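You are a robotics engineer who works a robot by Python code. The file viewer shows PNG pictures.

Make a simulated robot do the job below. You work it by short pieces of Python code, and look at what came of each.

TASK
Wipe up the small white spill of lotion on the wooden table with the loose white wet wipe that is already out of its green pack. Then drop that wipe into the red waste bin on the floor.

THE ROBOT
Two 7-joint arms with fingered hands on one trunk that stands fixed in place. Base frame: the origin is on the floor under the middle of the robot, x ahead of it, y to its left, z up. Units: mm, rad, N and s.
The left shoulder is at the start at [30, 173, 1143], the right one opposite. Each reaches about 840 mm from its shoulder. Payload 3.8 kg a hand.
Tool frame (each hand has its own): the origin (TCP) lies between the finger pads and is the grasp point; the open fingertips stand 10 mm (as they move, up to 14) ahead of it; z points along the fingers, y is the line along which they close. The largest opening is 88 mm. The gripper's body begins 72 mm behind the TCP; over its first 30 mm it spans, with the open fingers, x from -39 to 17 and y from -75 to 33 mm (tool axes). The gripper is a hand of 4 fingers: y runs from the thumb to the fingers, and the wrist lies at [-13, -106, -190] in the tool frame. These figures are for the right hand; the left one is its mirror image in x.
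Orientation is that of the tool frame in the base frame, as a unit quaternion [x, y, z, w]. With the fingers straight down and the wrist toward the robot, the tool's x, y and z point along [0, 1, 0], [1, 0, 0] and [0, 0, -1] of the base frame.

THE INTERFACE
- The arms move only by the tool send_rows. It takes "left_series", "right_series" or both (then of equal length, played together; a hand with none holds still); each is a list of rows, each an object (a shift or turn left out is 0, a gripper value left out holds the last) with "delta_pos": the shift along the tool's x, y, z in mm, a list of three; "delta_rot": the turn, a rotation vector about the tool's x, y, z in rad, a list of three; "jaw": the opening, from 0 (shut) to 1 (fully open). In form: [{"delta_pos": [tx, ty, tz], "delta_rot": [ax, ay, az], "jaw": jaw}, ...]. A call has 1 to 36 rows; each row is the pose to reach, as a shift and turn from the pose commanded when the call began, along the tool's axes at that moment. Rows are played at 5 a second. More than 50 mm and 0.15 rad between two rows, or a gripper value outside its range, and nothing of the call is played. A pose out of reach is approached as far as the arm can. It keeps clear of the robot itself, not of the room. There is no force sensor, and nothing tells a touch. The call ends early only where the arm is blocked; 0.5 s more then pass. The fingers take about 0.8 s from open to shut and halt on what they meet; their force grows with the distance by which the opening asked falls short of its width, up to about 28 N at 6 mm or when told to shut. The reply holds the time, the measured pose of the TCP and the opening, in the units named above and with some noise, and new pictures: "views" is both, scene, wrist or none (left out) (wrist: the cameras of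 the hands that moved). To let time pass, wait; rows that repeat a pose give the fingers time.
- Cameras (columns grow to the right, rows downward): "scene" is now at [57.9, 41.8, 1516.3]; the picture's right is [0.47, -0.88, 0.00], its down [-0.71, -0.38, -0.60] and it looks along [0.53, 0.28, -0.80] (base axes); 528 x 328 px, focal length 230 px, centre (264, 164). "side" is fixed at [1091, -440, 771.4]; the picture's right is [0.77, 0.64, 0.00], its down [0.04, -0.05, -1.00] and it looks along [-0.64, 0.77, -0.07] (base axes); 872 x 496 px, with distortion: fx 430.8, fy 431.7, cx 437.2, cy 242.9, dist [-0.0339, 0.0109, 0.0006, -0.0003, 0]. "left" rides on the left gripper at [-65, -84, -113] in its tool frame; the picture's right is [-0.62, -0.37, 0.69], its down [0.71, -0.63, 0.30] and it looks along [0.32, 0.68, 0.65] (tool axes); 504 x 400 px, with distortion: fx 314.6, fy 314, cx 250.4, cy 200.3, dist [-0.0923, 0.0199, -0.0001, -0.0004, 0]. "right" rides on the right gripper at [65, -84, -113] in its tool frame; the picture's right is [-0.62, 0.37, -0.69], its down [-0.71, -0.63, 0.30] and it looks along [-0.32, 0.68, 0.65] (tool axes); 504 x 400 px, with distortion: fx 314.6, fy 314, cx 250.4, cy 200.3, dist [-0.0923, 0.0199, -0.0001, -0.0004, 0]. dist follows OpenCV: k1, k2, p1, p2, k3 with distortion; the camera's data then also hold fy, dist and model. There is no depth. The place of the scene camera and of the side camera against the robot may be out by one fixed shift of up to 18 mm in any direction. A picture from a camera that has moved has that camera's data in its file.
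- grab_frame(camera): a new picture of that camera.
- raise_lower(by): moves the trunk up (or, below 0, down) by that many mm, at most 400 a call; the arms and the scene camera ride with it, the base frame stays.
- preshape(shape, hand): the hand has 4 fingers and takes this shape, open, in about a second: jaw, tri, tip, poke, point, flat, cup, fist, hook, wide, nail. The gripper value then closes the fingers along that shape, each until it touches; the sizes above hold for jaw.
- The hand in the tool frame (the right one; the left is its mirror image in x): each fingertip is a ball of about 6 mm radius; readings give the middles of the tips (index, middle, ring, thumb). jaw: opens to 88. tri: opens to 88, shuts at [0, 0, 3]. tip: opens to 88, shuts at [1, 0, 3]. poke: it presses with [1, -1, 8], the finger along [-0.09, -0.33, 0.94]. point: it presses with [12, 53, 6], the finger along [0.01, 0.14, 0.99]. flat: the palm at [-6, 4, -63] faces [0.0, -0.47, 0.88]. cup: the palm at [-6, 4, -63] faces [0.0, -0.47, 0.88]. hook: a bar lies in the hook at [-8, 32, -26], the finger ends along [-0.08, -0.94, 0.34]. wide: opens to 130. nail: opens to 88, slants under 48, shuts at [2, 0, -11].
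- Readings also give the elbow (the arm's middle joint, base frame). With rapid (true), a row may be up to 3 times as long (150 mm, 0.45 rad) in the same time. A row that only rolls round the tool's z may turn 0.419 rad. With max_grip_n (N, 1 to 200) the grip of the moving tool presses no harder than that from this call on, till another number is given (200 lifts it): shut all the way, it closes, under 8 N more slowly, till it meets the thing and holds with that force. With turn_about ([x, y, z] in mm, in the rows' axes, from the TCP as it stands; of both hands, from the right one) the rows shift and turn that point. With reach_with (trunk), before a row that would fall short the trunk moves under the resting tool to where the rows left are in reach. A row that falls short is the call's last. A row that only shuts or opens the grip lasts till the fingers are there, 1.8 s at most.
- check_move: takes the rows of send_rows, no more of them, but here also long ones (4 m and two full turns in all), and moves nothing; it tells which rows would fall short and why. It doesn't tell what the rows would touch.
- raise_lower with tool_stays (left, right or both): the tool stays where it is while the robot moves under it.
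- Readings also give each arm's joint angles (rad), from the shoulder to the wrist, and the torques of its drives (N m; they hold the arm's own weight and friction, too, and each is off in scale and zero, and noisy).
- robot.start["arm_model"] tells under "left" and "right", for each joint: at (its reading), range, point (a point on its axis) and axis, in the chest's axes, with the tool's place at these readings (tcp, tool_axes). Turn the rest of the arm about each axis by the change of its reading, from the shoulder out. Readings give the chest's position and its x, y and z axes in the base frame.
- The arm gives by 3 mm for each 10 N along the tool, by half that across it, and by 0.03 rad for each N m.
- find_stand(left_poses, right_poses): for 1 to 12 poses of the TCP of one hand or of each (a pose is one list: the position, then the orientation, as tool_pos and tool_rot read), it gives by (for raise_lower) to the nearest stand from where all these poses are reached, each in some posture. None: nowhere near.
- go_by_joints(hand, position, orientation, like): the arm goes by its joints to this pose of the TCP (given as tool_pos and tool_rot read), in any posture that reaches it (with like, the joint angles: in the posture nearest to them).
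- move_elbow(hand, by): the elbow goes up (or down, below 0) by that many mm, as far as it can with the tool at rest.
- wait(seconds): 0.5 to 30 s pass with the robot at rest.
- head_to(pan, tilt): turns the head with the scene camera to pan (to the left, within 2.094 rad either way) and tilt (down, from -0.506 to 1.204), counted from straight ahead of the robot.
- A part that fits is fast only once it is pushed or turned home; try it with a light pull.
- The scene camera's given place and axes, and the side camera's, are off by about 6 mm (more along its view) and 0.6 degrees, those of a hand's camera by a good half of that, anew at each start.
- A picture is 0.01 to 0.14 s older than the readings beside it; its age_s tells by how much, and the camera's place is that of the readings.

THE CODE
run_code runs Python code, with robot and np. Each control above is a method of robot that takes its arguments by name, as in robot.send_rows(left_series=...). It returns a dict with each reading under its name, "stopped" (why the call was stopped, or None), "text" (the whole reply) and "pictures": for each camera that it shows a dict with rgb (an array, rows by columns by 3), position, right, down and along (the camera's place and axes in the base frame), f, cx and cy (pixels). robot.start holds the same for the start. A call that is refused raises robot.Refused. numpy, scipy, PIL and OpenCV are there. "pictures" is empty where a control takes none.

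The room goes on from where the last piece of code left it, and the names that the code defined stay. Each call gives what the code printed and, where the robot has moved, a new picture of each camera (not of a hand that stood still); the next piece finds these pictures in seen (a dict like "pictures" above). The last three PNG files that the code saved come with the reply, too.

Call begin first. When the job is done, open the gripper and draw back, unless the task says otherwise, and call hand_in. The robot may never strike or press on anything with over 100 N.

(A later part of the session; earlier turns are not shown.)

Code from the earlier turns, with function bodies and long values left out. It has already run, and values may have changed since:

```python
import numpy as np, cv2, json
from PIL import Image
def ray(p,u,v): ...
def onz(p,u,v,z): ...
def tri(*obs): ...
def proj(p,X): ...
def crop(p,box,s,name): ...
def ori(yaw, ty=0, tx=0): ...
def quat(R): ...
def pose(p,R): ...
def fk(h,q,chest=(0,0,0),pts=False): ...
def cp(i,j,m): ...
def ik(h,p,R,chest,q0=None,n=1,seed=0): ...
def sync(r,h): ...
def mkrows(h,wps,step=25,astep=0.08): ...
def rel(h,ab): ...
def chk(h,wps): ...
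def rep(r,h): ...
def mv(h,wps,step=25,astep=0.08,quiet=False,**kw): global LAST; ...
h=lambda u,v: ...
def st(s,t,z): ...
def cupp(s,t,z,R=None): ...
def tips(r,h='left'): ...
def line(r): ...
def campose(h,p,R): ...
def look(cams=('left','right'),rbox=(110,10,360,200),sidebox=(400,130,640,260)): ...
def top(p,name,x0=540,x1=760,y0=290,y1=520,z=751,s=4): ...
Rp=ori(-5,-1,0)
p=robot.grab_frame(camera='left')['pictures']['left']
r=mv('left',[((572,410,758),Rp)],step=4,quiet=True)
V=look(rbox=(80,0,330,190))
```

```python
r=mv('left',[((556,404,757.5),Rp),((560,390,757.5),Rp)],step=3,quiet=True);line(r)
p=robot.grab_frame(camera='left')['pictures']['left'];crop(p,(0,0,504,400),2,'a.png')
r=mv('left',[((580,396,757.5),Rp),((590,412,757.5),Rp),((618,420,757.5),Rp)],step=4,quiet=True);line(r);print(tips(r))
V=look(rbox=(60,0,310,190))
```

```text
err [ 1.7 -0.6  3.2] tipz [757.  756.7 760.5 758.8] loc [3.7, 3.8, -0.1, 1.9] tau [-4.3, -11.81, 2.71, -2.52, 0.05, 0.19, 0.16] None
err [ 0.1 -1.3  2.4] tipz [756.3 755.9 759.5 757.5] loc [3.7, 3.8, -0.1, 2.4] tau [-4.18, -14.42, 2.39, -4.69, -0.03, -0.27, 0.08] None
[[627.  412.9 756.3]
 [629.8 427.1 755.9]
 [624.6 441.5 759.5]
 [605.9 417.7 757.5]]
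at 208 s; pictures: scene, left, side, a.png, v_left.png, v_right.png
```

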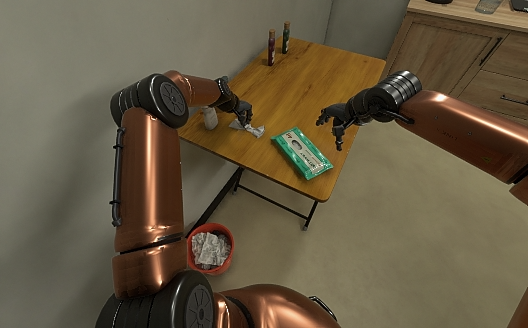

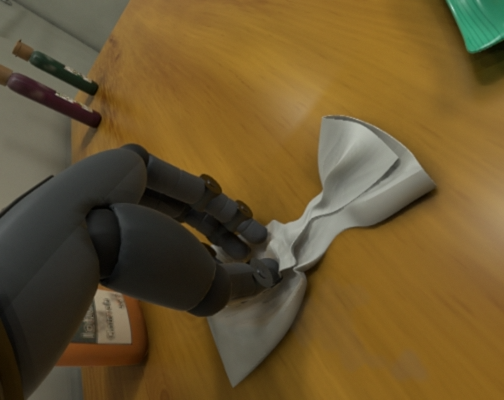

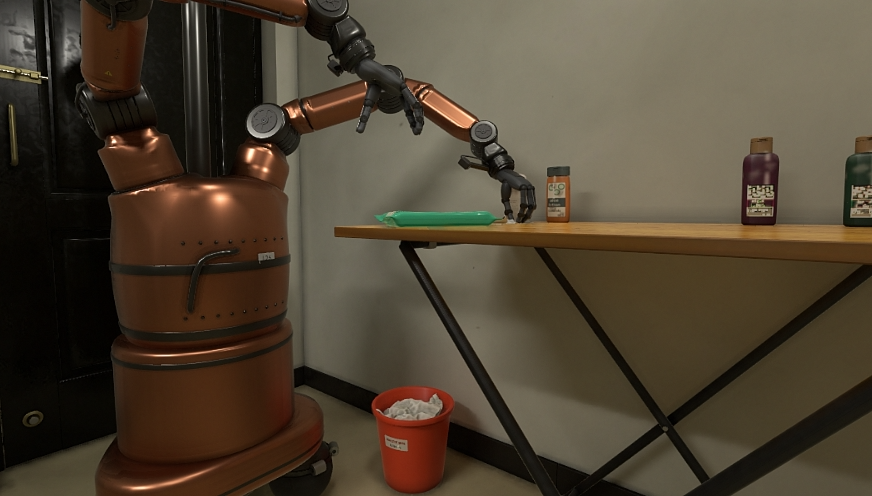

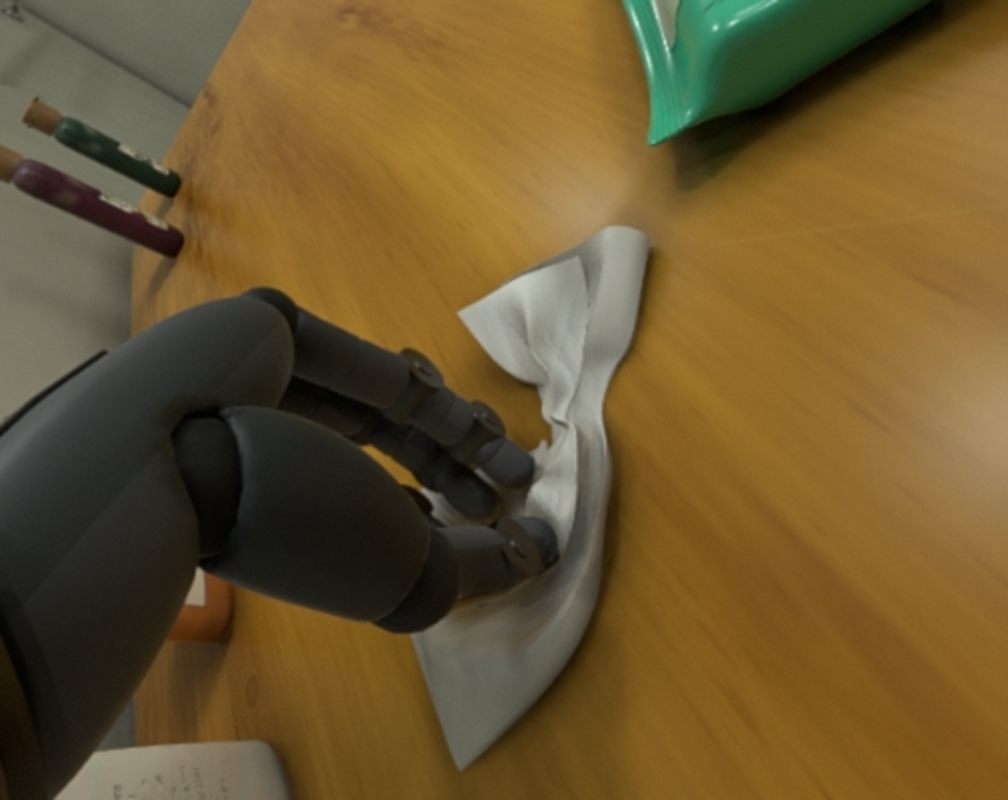

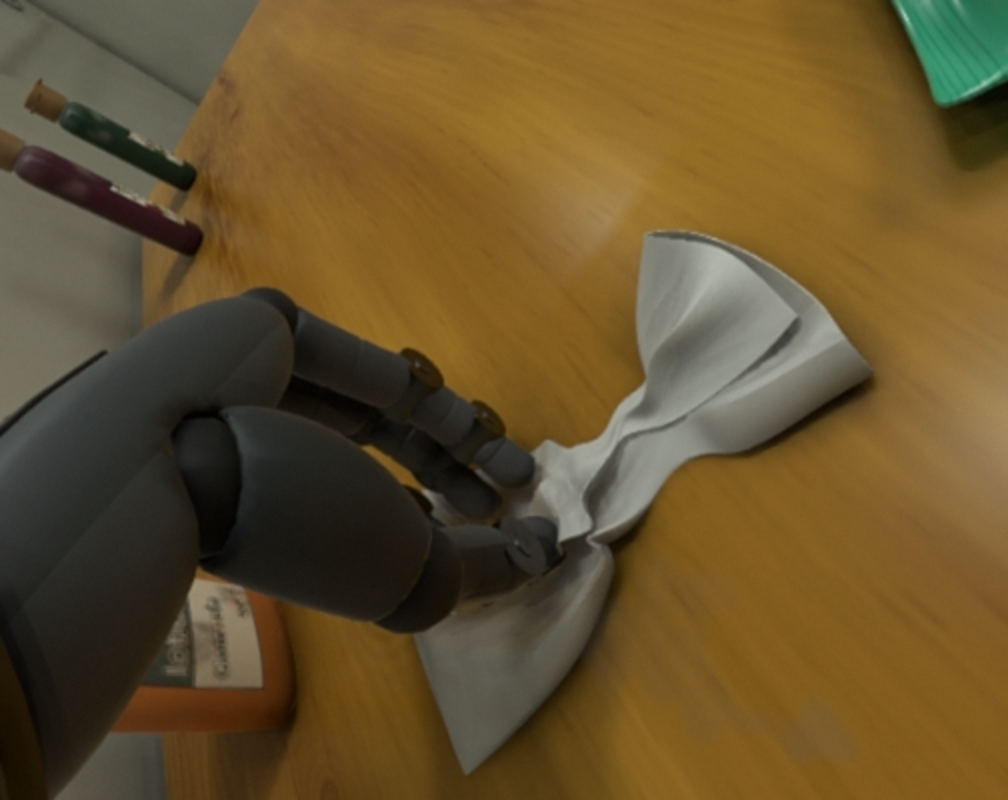

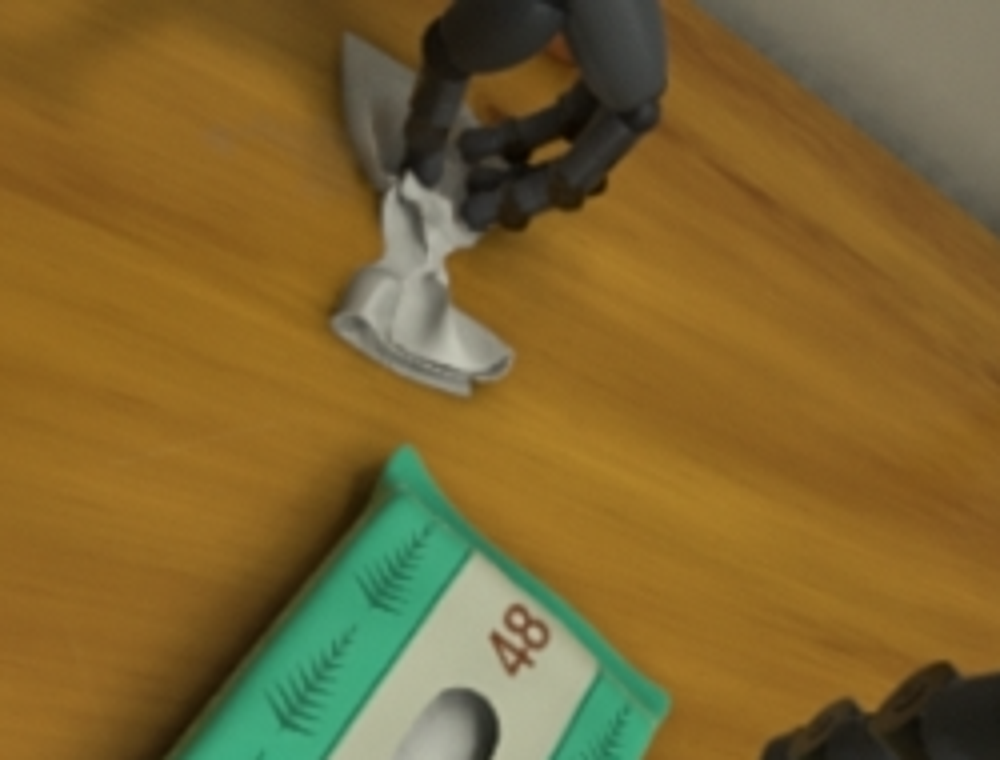

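```python
def enh(p,name,**k):
    im=np.array(top(p,name,**k)).astype(float)
    b=im[...,2]/(im[...,0]+1)
    e=np.clip((cv2.GaussianBlur(b,(0,0),2)-0.12)/0.25,0,1)*255
    Image.fromarray(np.hstack([im,np.dstack([e]*3)]).astype(np.uint8)).save(name)
enh(V['left'],'a.png',x0=500,x1=680,y0=330,y1=490)
r=mv('left',[((618,420,772),Rp)],step=4,quiet=True)
r=mv('left',[((560,400,820),ori(0,0),0.9)],step=12,quiet=True)
V=look(('left',));enh(V['left'],'b.png',x0=500,x1=680,y0=330,y1=490)
```

```text
at 211 s; pictures: scene, left, side, a.png, v_left.png, b.png
```

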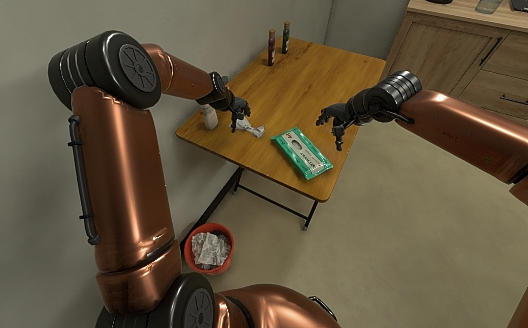

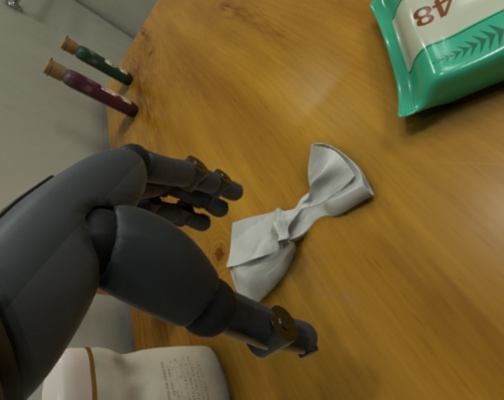

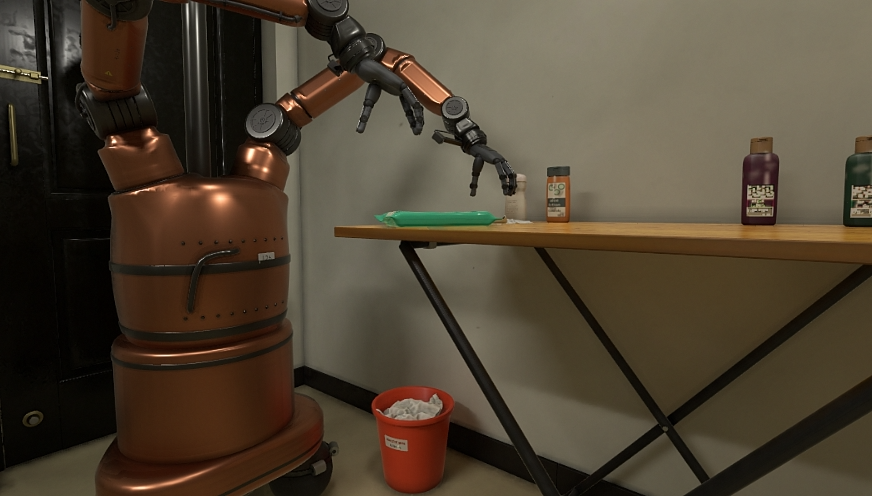

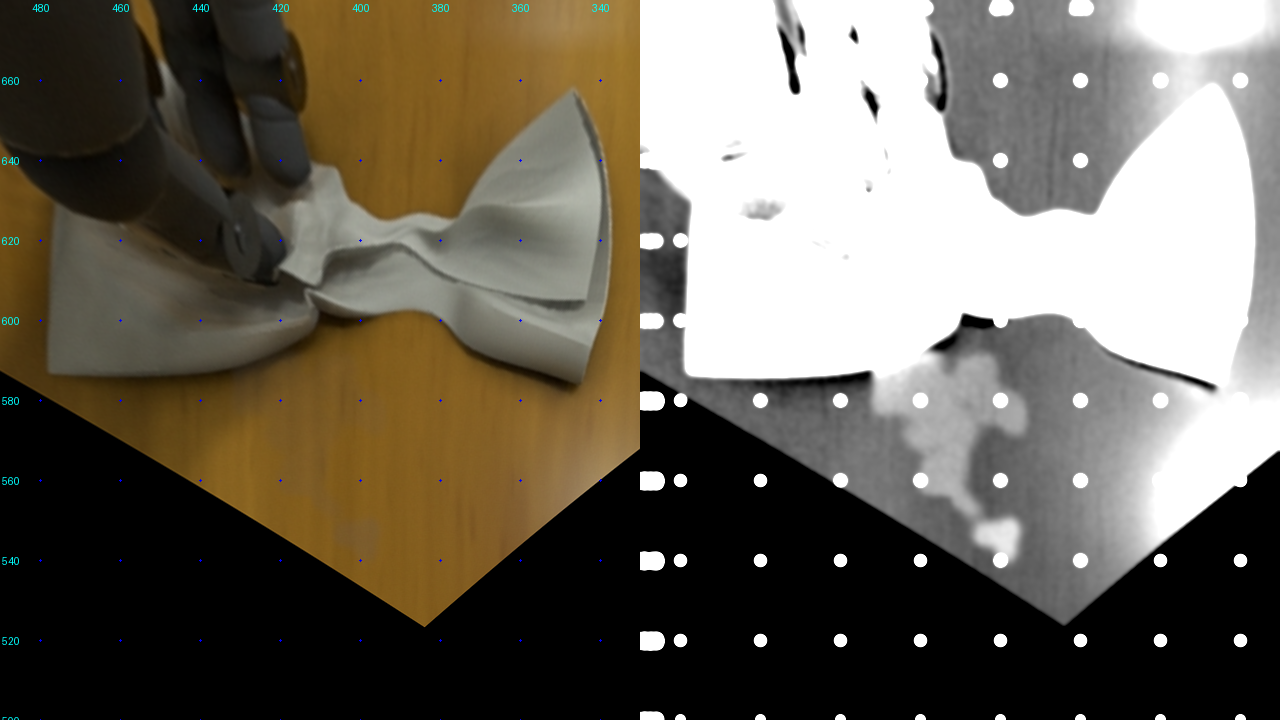

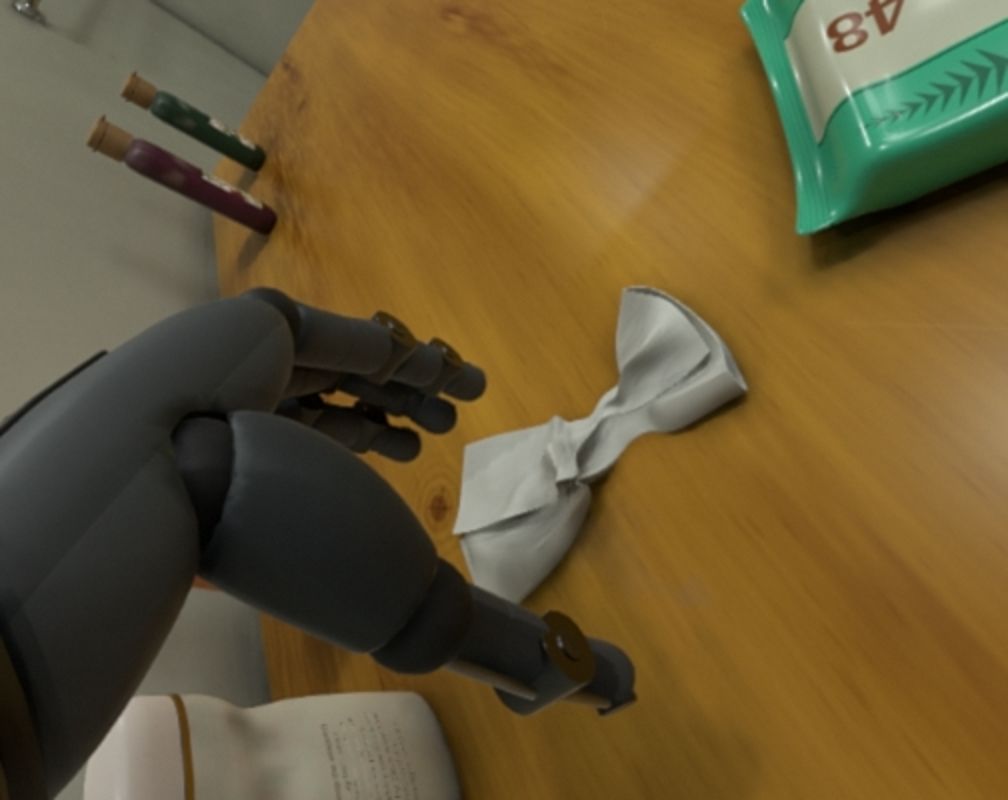

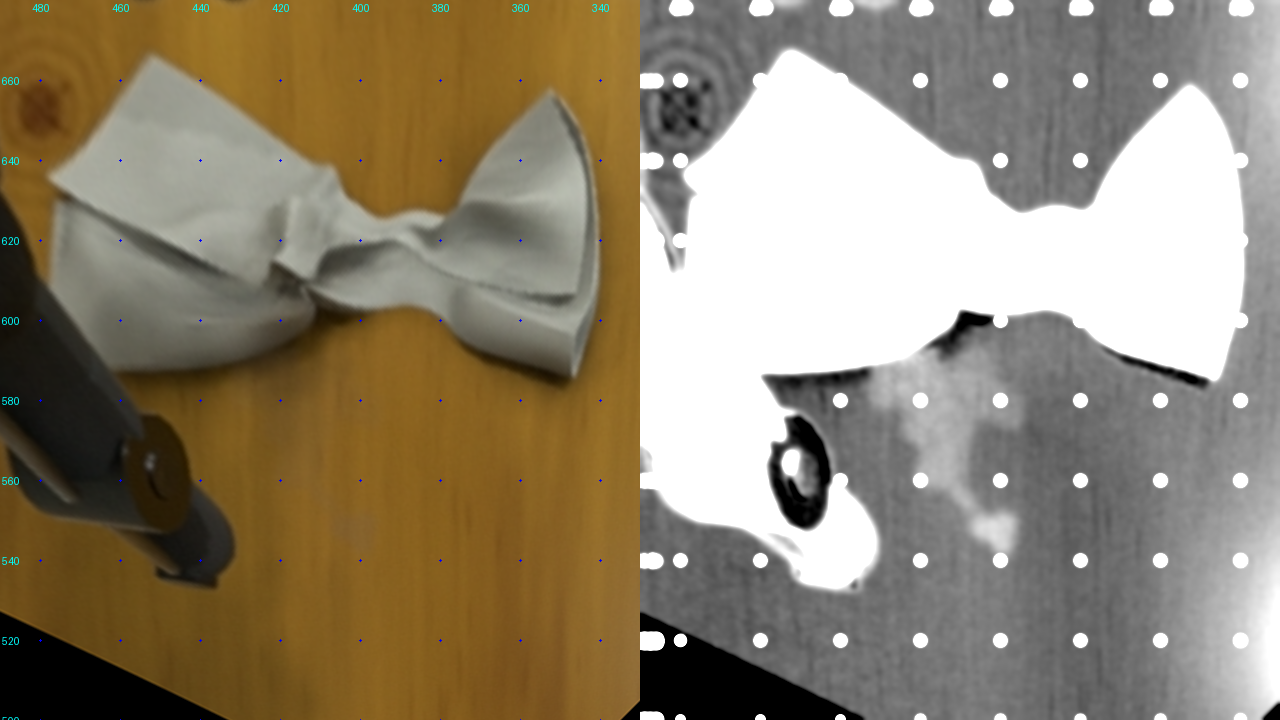

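```python
r=mv('left',[((634,441,800),Rp,0.15),((634,441,768),Rp)],step=12,quiet=True)
r=mv('left',[((634,441,761),Rp),((634,441,757),Rp)],step=3,quiet=True);line(r);print(tips(r))
p=robot.grab_frame(camera='left')['pictures']['left'];crop(p,(0,0,504,400),2,'a.png')
Z=757
path=[(595,424),(552,420),(590,414),(545,408)]
r=mv('left',[((x,y,Z),Rp) for x,y in path],step=6,quiet=True);line(r)
V=look(rbox=(40,0,290,190))
```

```text
err [ 2.5 -0.8  3.3] tipz [756.4 756.6 759.5 757.5] loc [4.0, 3.5, 0.4, 2.8] tau [-3.39, -13.32, 1.57, -4.43, -0.15, -0.04, 0.06] None
[[647.7 434.1 756.4]
 [649.3 448.2 756.6]
 [651.5 462.2 759.5]
 [622.7 441.5 757.5]]
err [-0.2 -2.6  3.4] tipz [756.5 756.3 759.6 758.3] loc [4.0, 4.0, 0.4, 2.1] tau [-2.56, -12.44, 2.08, -3.21, -0.1, 0.29, 0.05] None
at 222 s; pictures: scene, left, side, a.png, v_left.png, v_right.png
```

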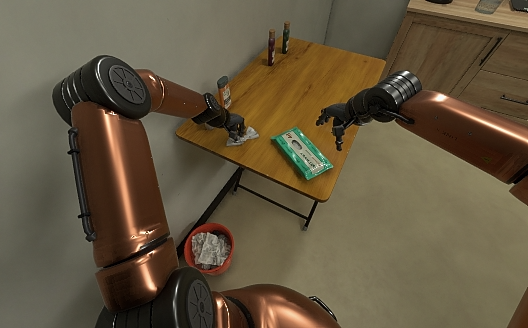

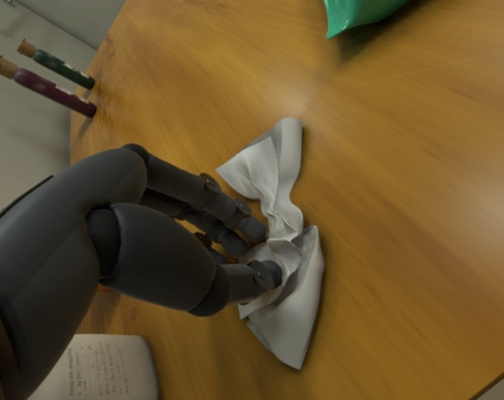

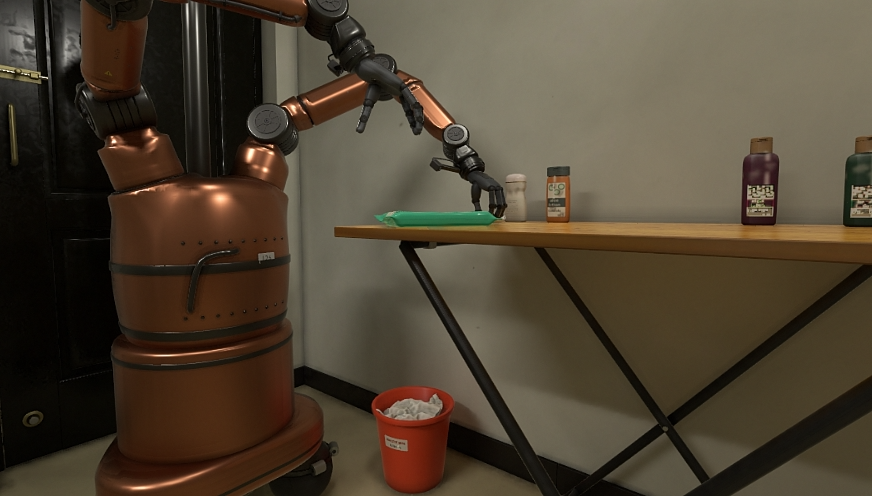

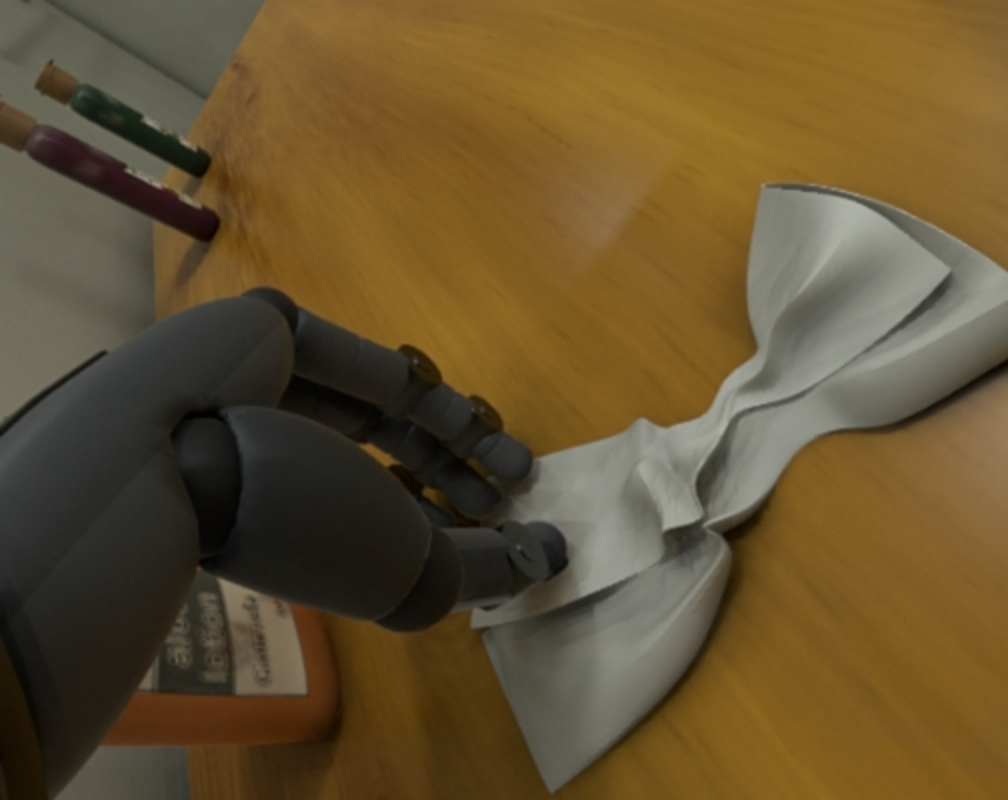

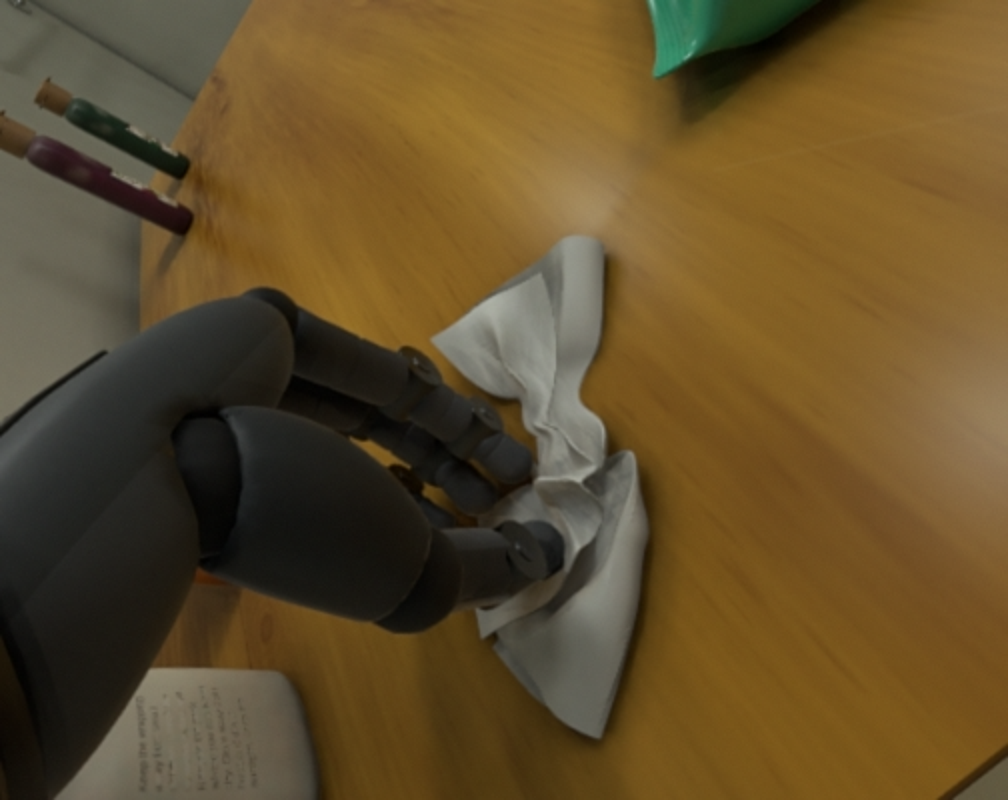

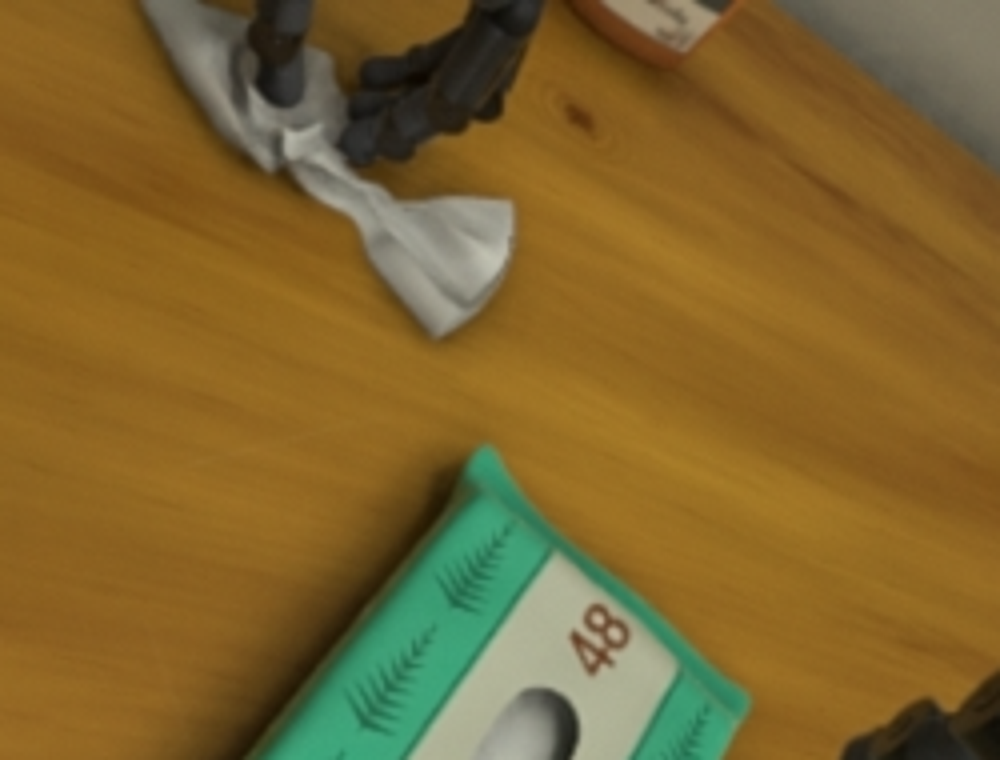

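```python
r=mv('left',[((545,408,772),Rp)],step=4,quiet=True)
r=mv('left',[((520,400,825),ori(0,0),0.9)],step=12,quiet=True)
V=look(('left',));enh(V['left'],'b.png',x0=480,x1=680,y0=310,y1=490)
```

```text
at 225 s; pictures: scene, left, side, v_left.png, b.png
```

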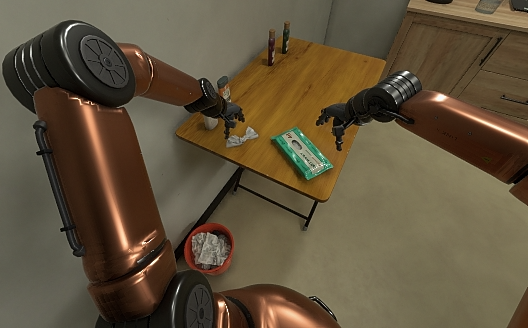

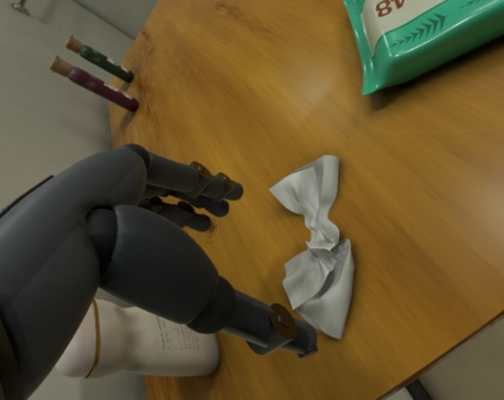

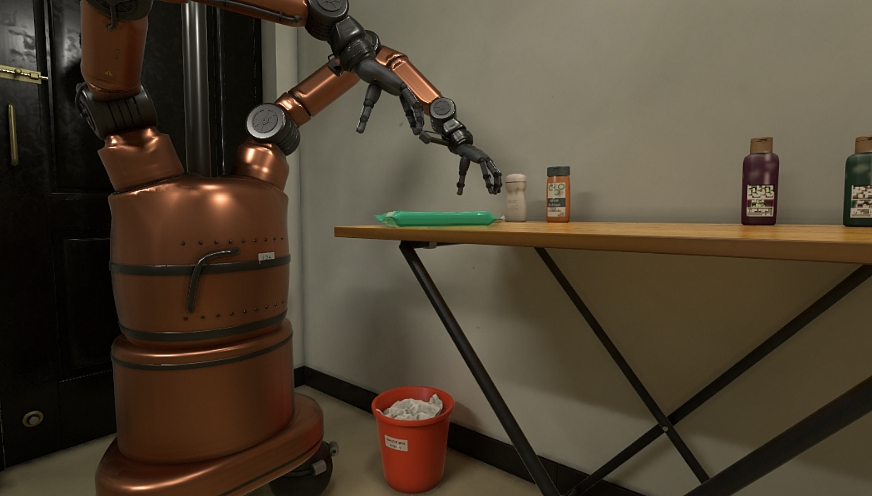

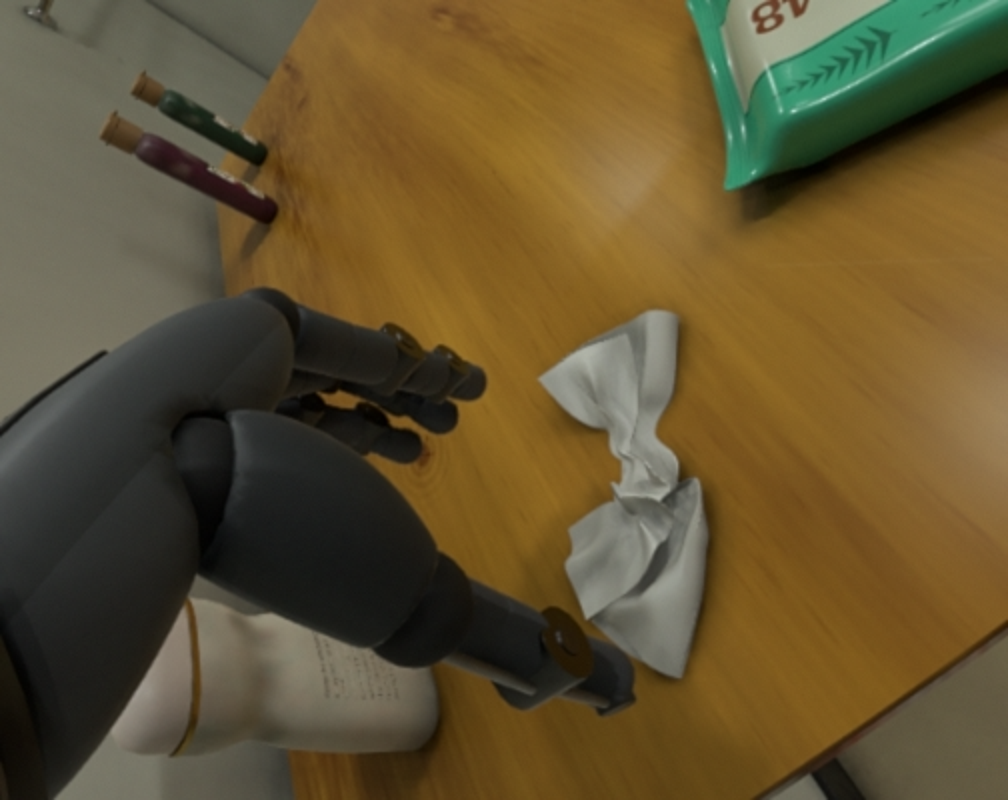

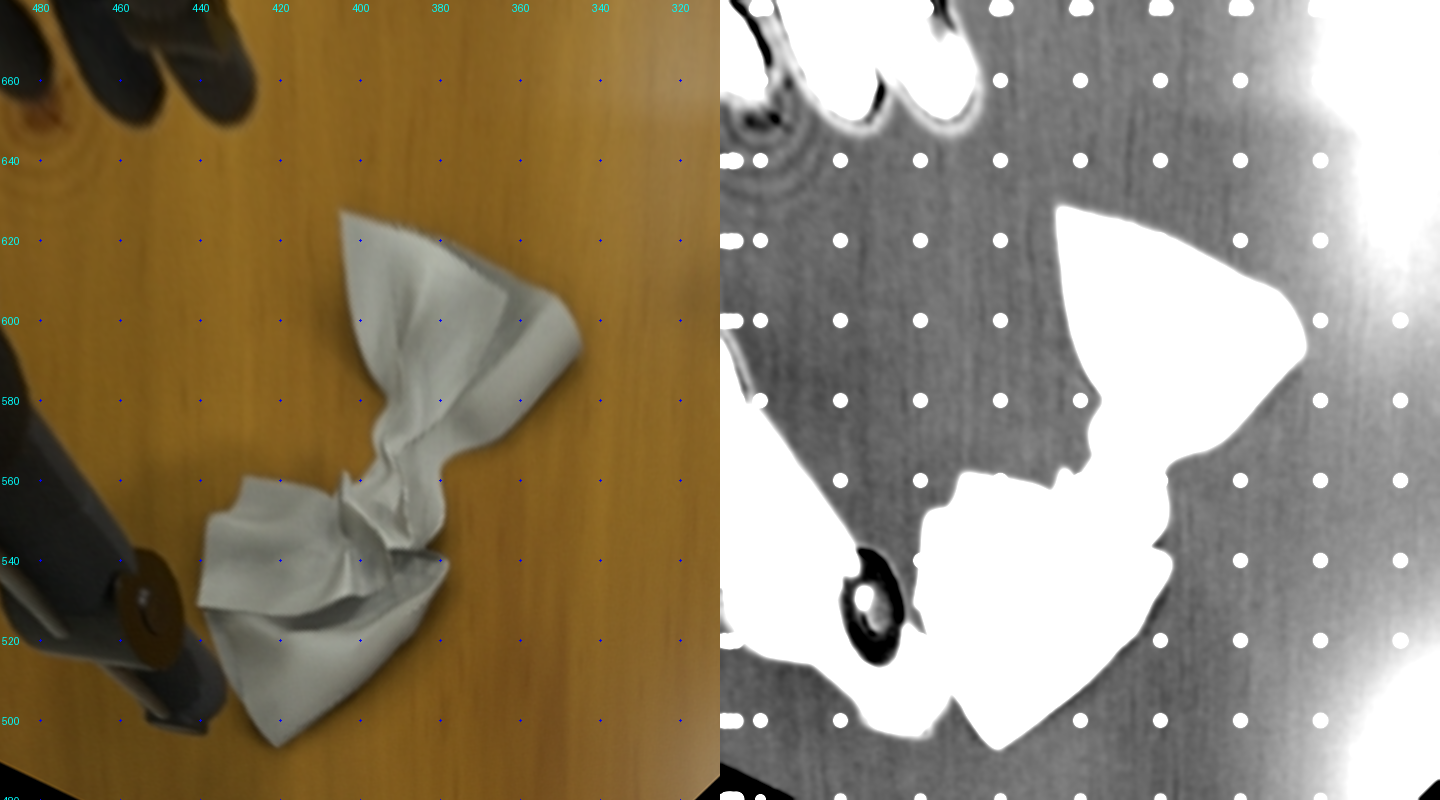

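```python
r=mv('left',[((533,410,800),Rp,0.13),((533,410,770),Rp)],step=12,quiet=True)
r=mv('left',[((533,410,762),Rp),((533,410,757.5),Rp)],step=3,quiet=True);line(r);print(tips(r))
p=robot.grab_frame(camera='left')['pictures']['left'];crop(p,(0,0,504,400),2,'a.png')
Z=757.5
path=[(552,404),(530,399),(552,394),(530,390),(550,400),(530,406)]
r=mv('left',[((x,y,Z),Rp) for x,y in path],step=6,quiet=True);line(r)
r=mv('left',[((530,406,772),Rp)],step=4,quiet=True)
r=mv('left',[((520,400,825),ori(0,0),1.0)],step=12,quiet=True)
V=look(('left',));enh(V['left'],'b.png',x0=480,x1=680,y0=310,y1=490)
```

```text
err [ 1.3 -0.4  2.7] tipz [756.6 756.9 759.5 756.4] loc [3.7, 3.2, 0.4, 3.8] tau [-2.44, -11.48, 2.99, -3.32, -0.11, -0.05, 0.02] None
[[545.9 403.7 756.6]
 [547.1 417.5 756.9]
 [548.2 432.6 759.5]
 [522.5 410.6 756.4]]
err [ 1.8 -1.1  3.2] tipz [757.1 757.9 760.  758.8] loc [3.7, 2.7, 0.4, 1.9] tau [-2.0, -12.28, 2.37, -2.81, -0.16, 0.13, 0.0] None
at 235 s; pictures: scene, left, side, a.png, v_left.png, b.png
```

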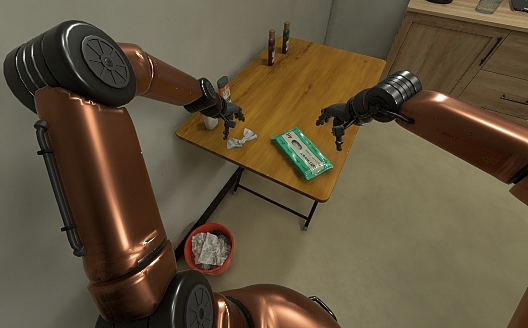

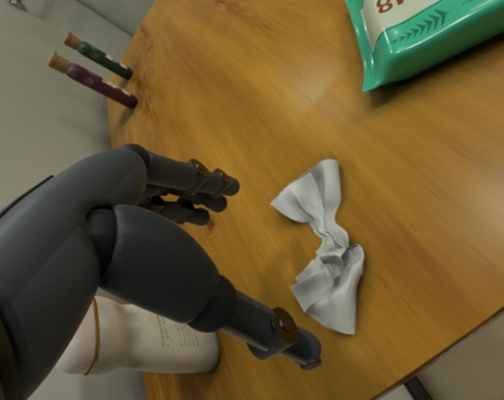

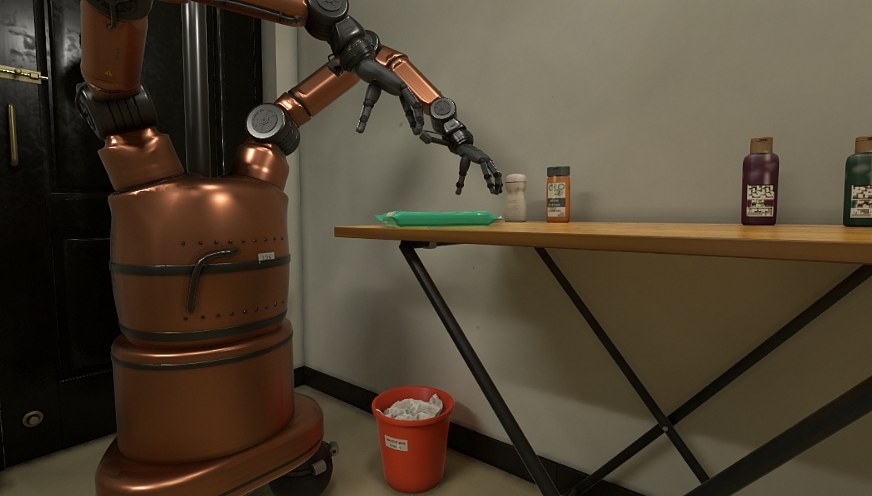

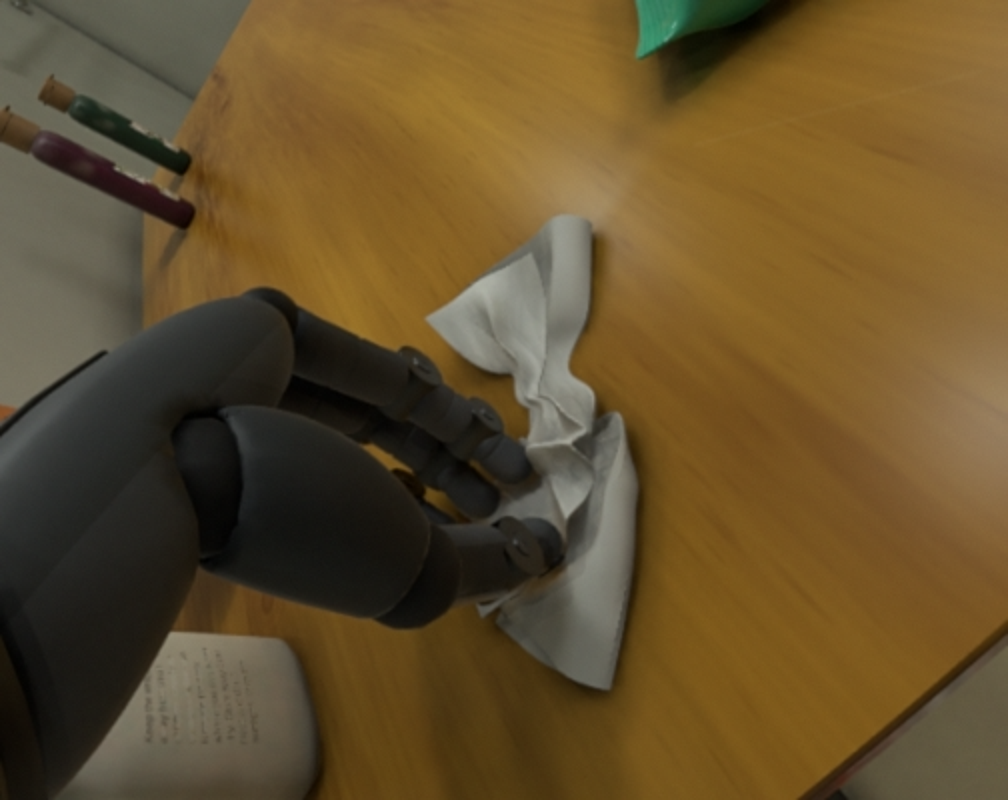

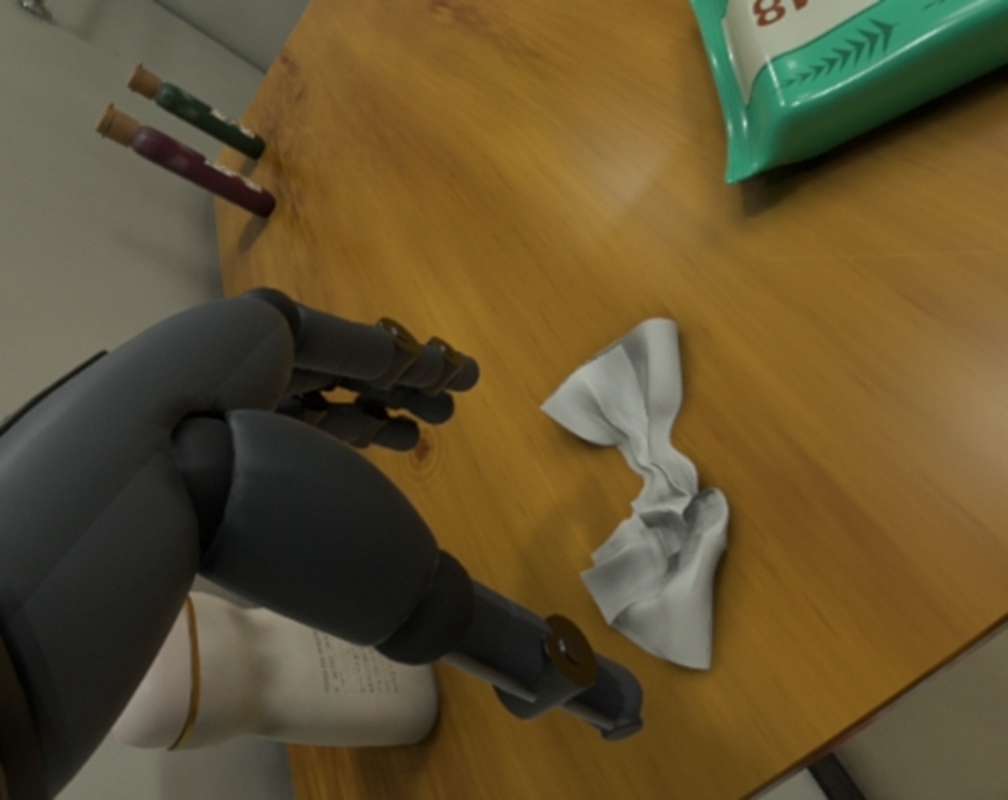

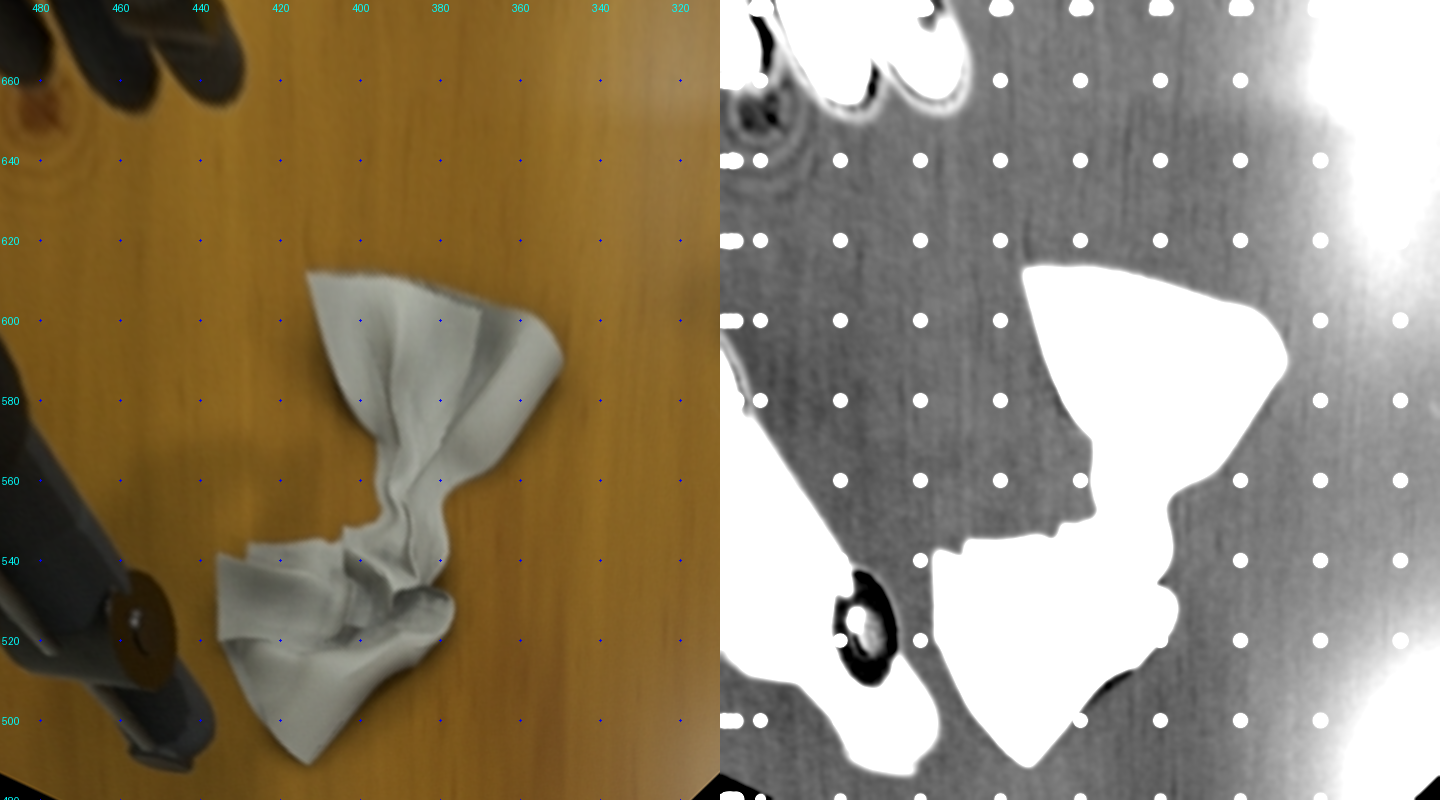

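```python
Rg=ori(-15,-1,0);G=(541,392)
r=mv('left',[((*G,800),Rg,0.85),((*G,775),Rg)],step=12,quiet=True)
r=mv('left',[((*G,761),Rg),((*G,758),Rg)],step=3,quiet=True);line(r);print(tips(r))
p=robot.grab_frame(camera='left')['pictures']['left'];crop(p,(0,0,504,400),2,'a.png')
for j in (0.7,0.55,0.4):
    r=mv('left',[(None,None,j)],quiet=True,max_grip_n=6);print(j,r['left_width'],r['left_fingertips'])
V=look(rbox=(40,0,290,190))
```

```text
err [-0.3 -1.5  2.3] tipz [757.2 756.9 758.8 757.7] loc [3.3, 3.3, 1.2, 2.5] tau [-2.7, -13.1, 3.32, -3.21, 0.04, 0.0, 0.04] None
[[581.2 374.  757.2]
 [585.  387.8 756.9]
 [589.1 401.1 758.8]
 [497.7 401.2 757.7]]
0.7 60.7 [[-5.4, 37.0, 3.5], [9.7, 40.2, 3.6], [23.6, 34.9, 1.5], [0.3, -35.0, 1.4]]
0.55 41.4 [[-4.6, 27.1, 2.7], [9.6, 30.2, 2.7], [23.8, 25.0, 1.0], [-1.0, -22.6, 1.8]]
0.4 31.8 [[-4.9, 21.1, 2.2], [9.4, 24.1, 2.8], [23.5, 19.7, 0.8], [-1.1, -15.5, 0.4]]
at 241 s; pictures: scene, left, side, a.png, v_left.png, v_right.png
```

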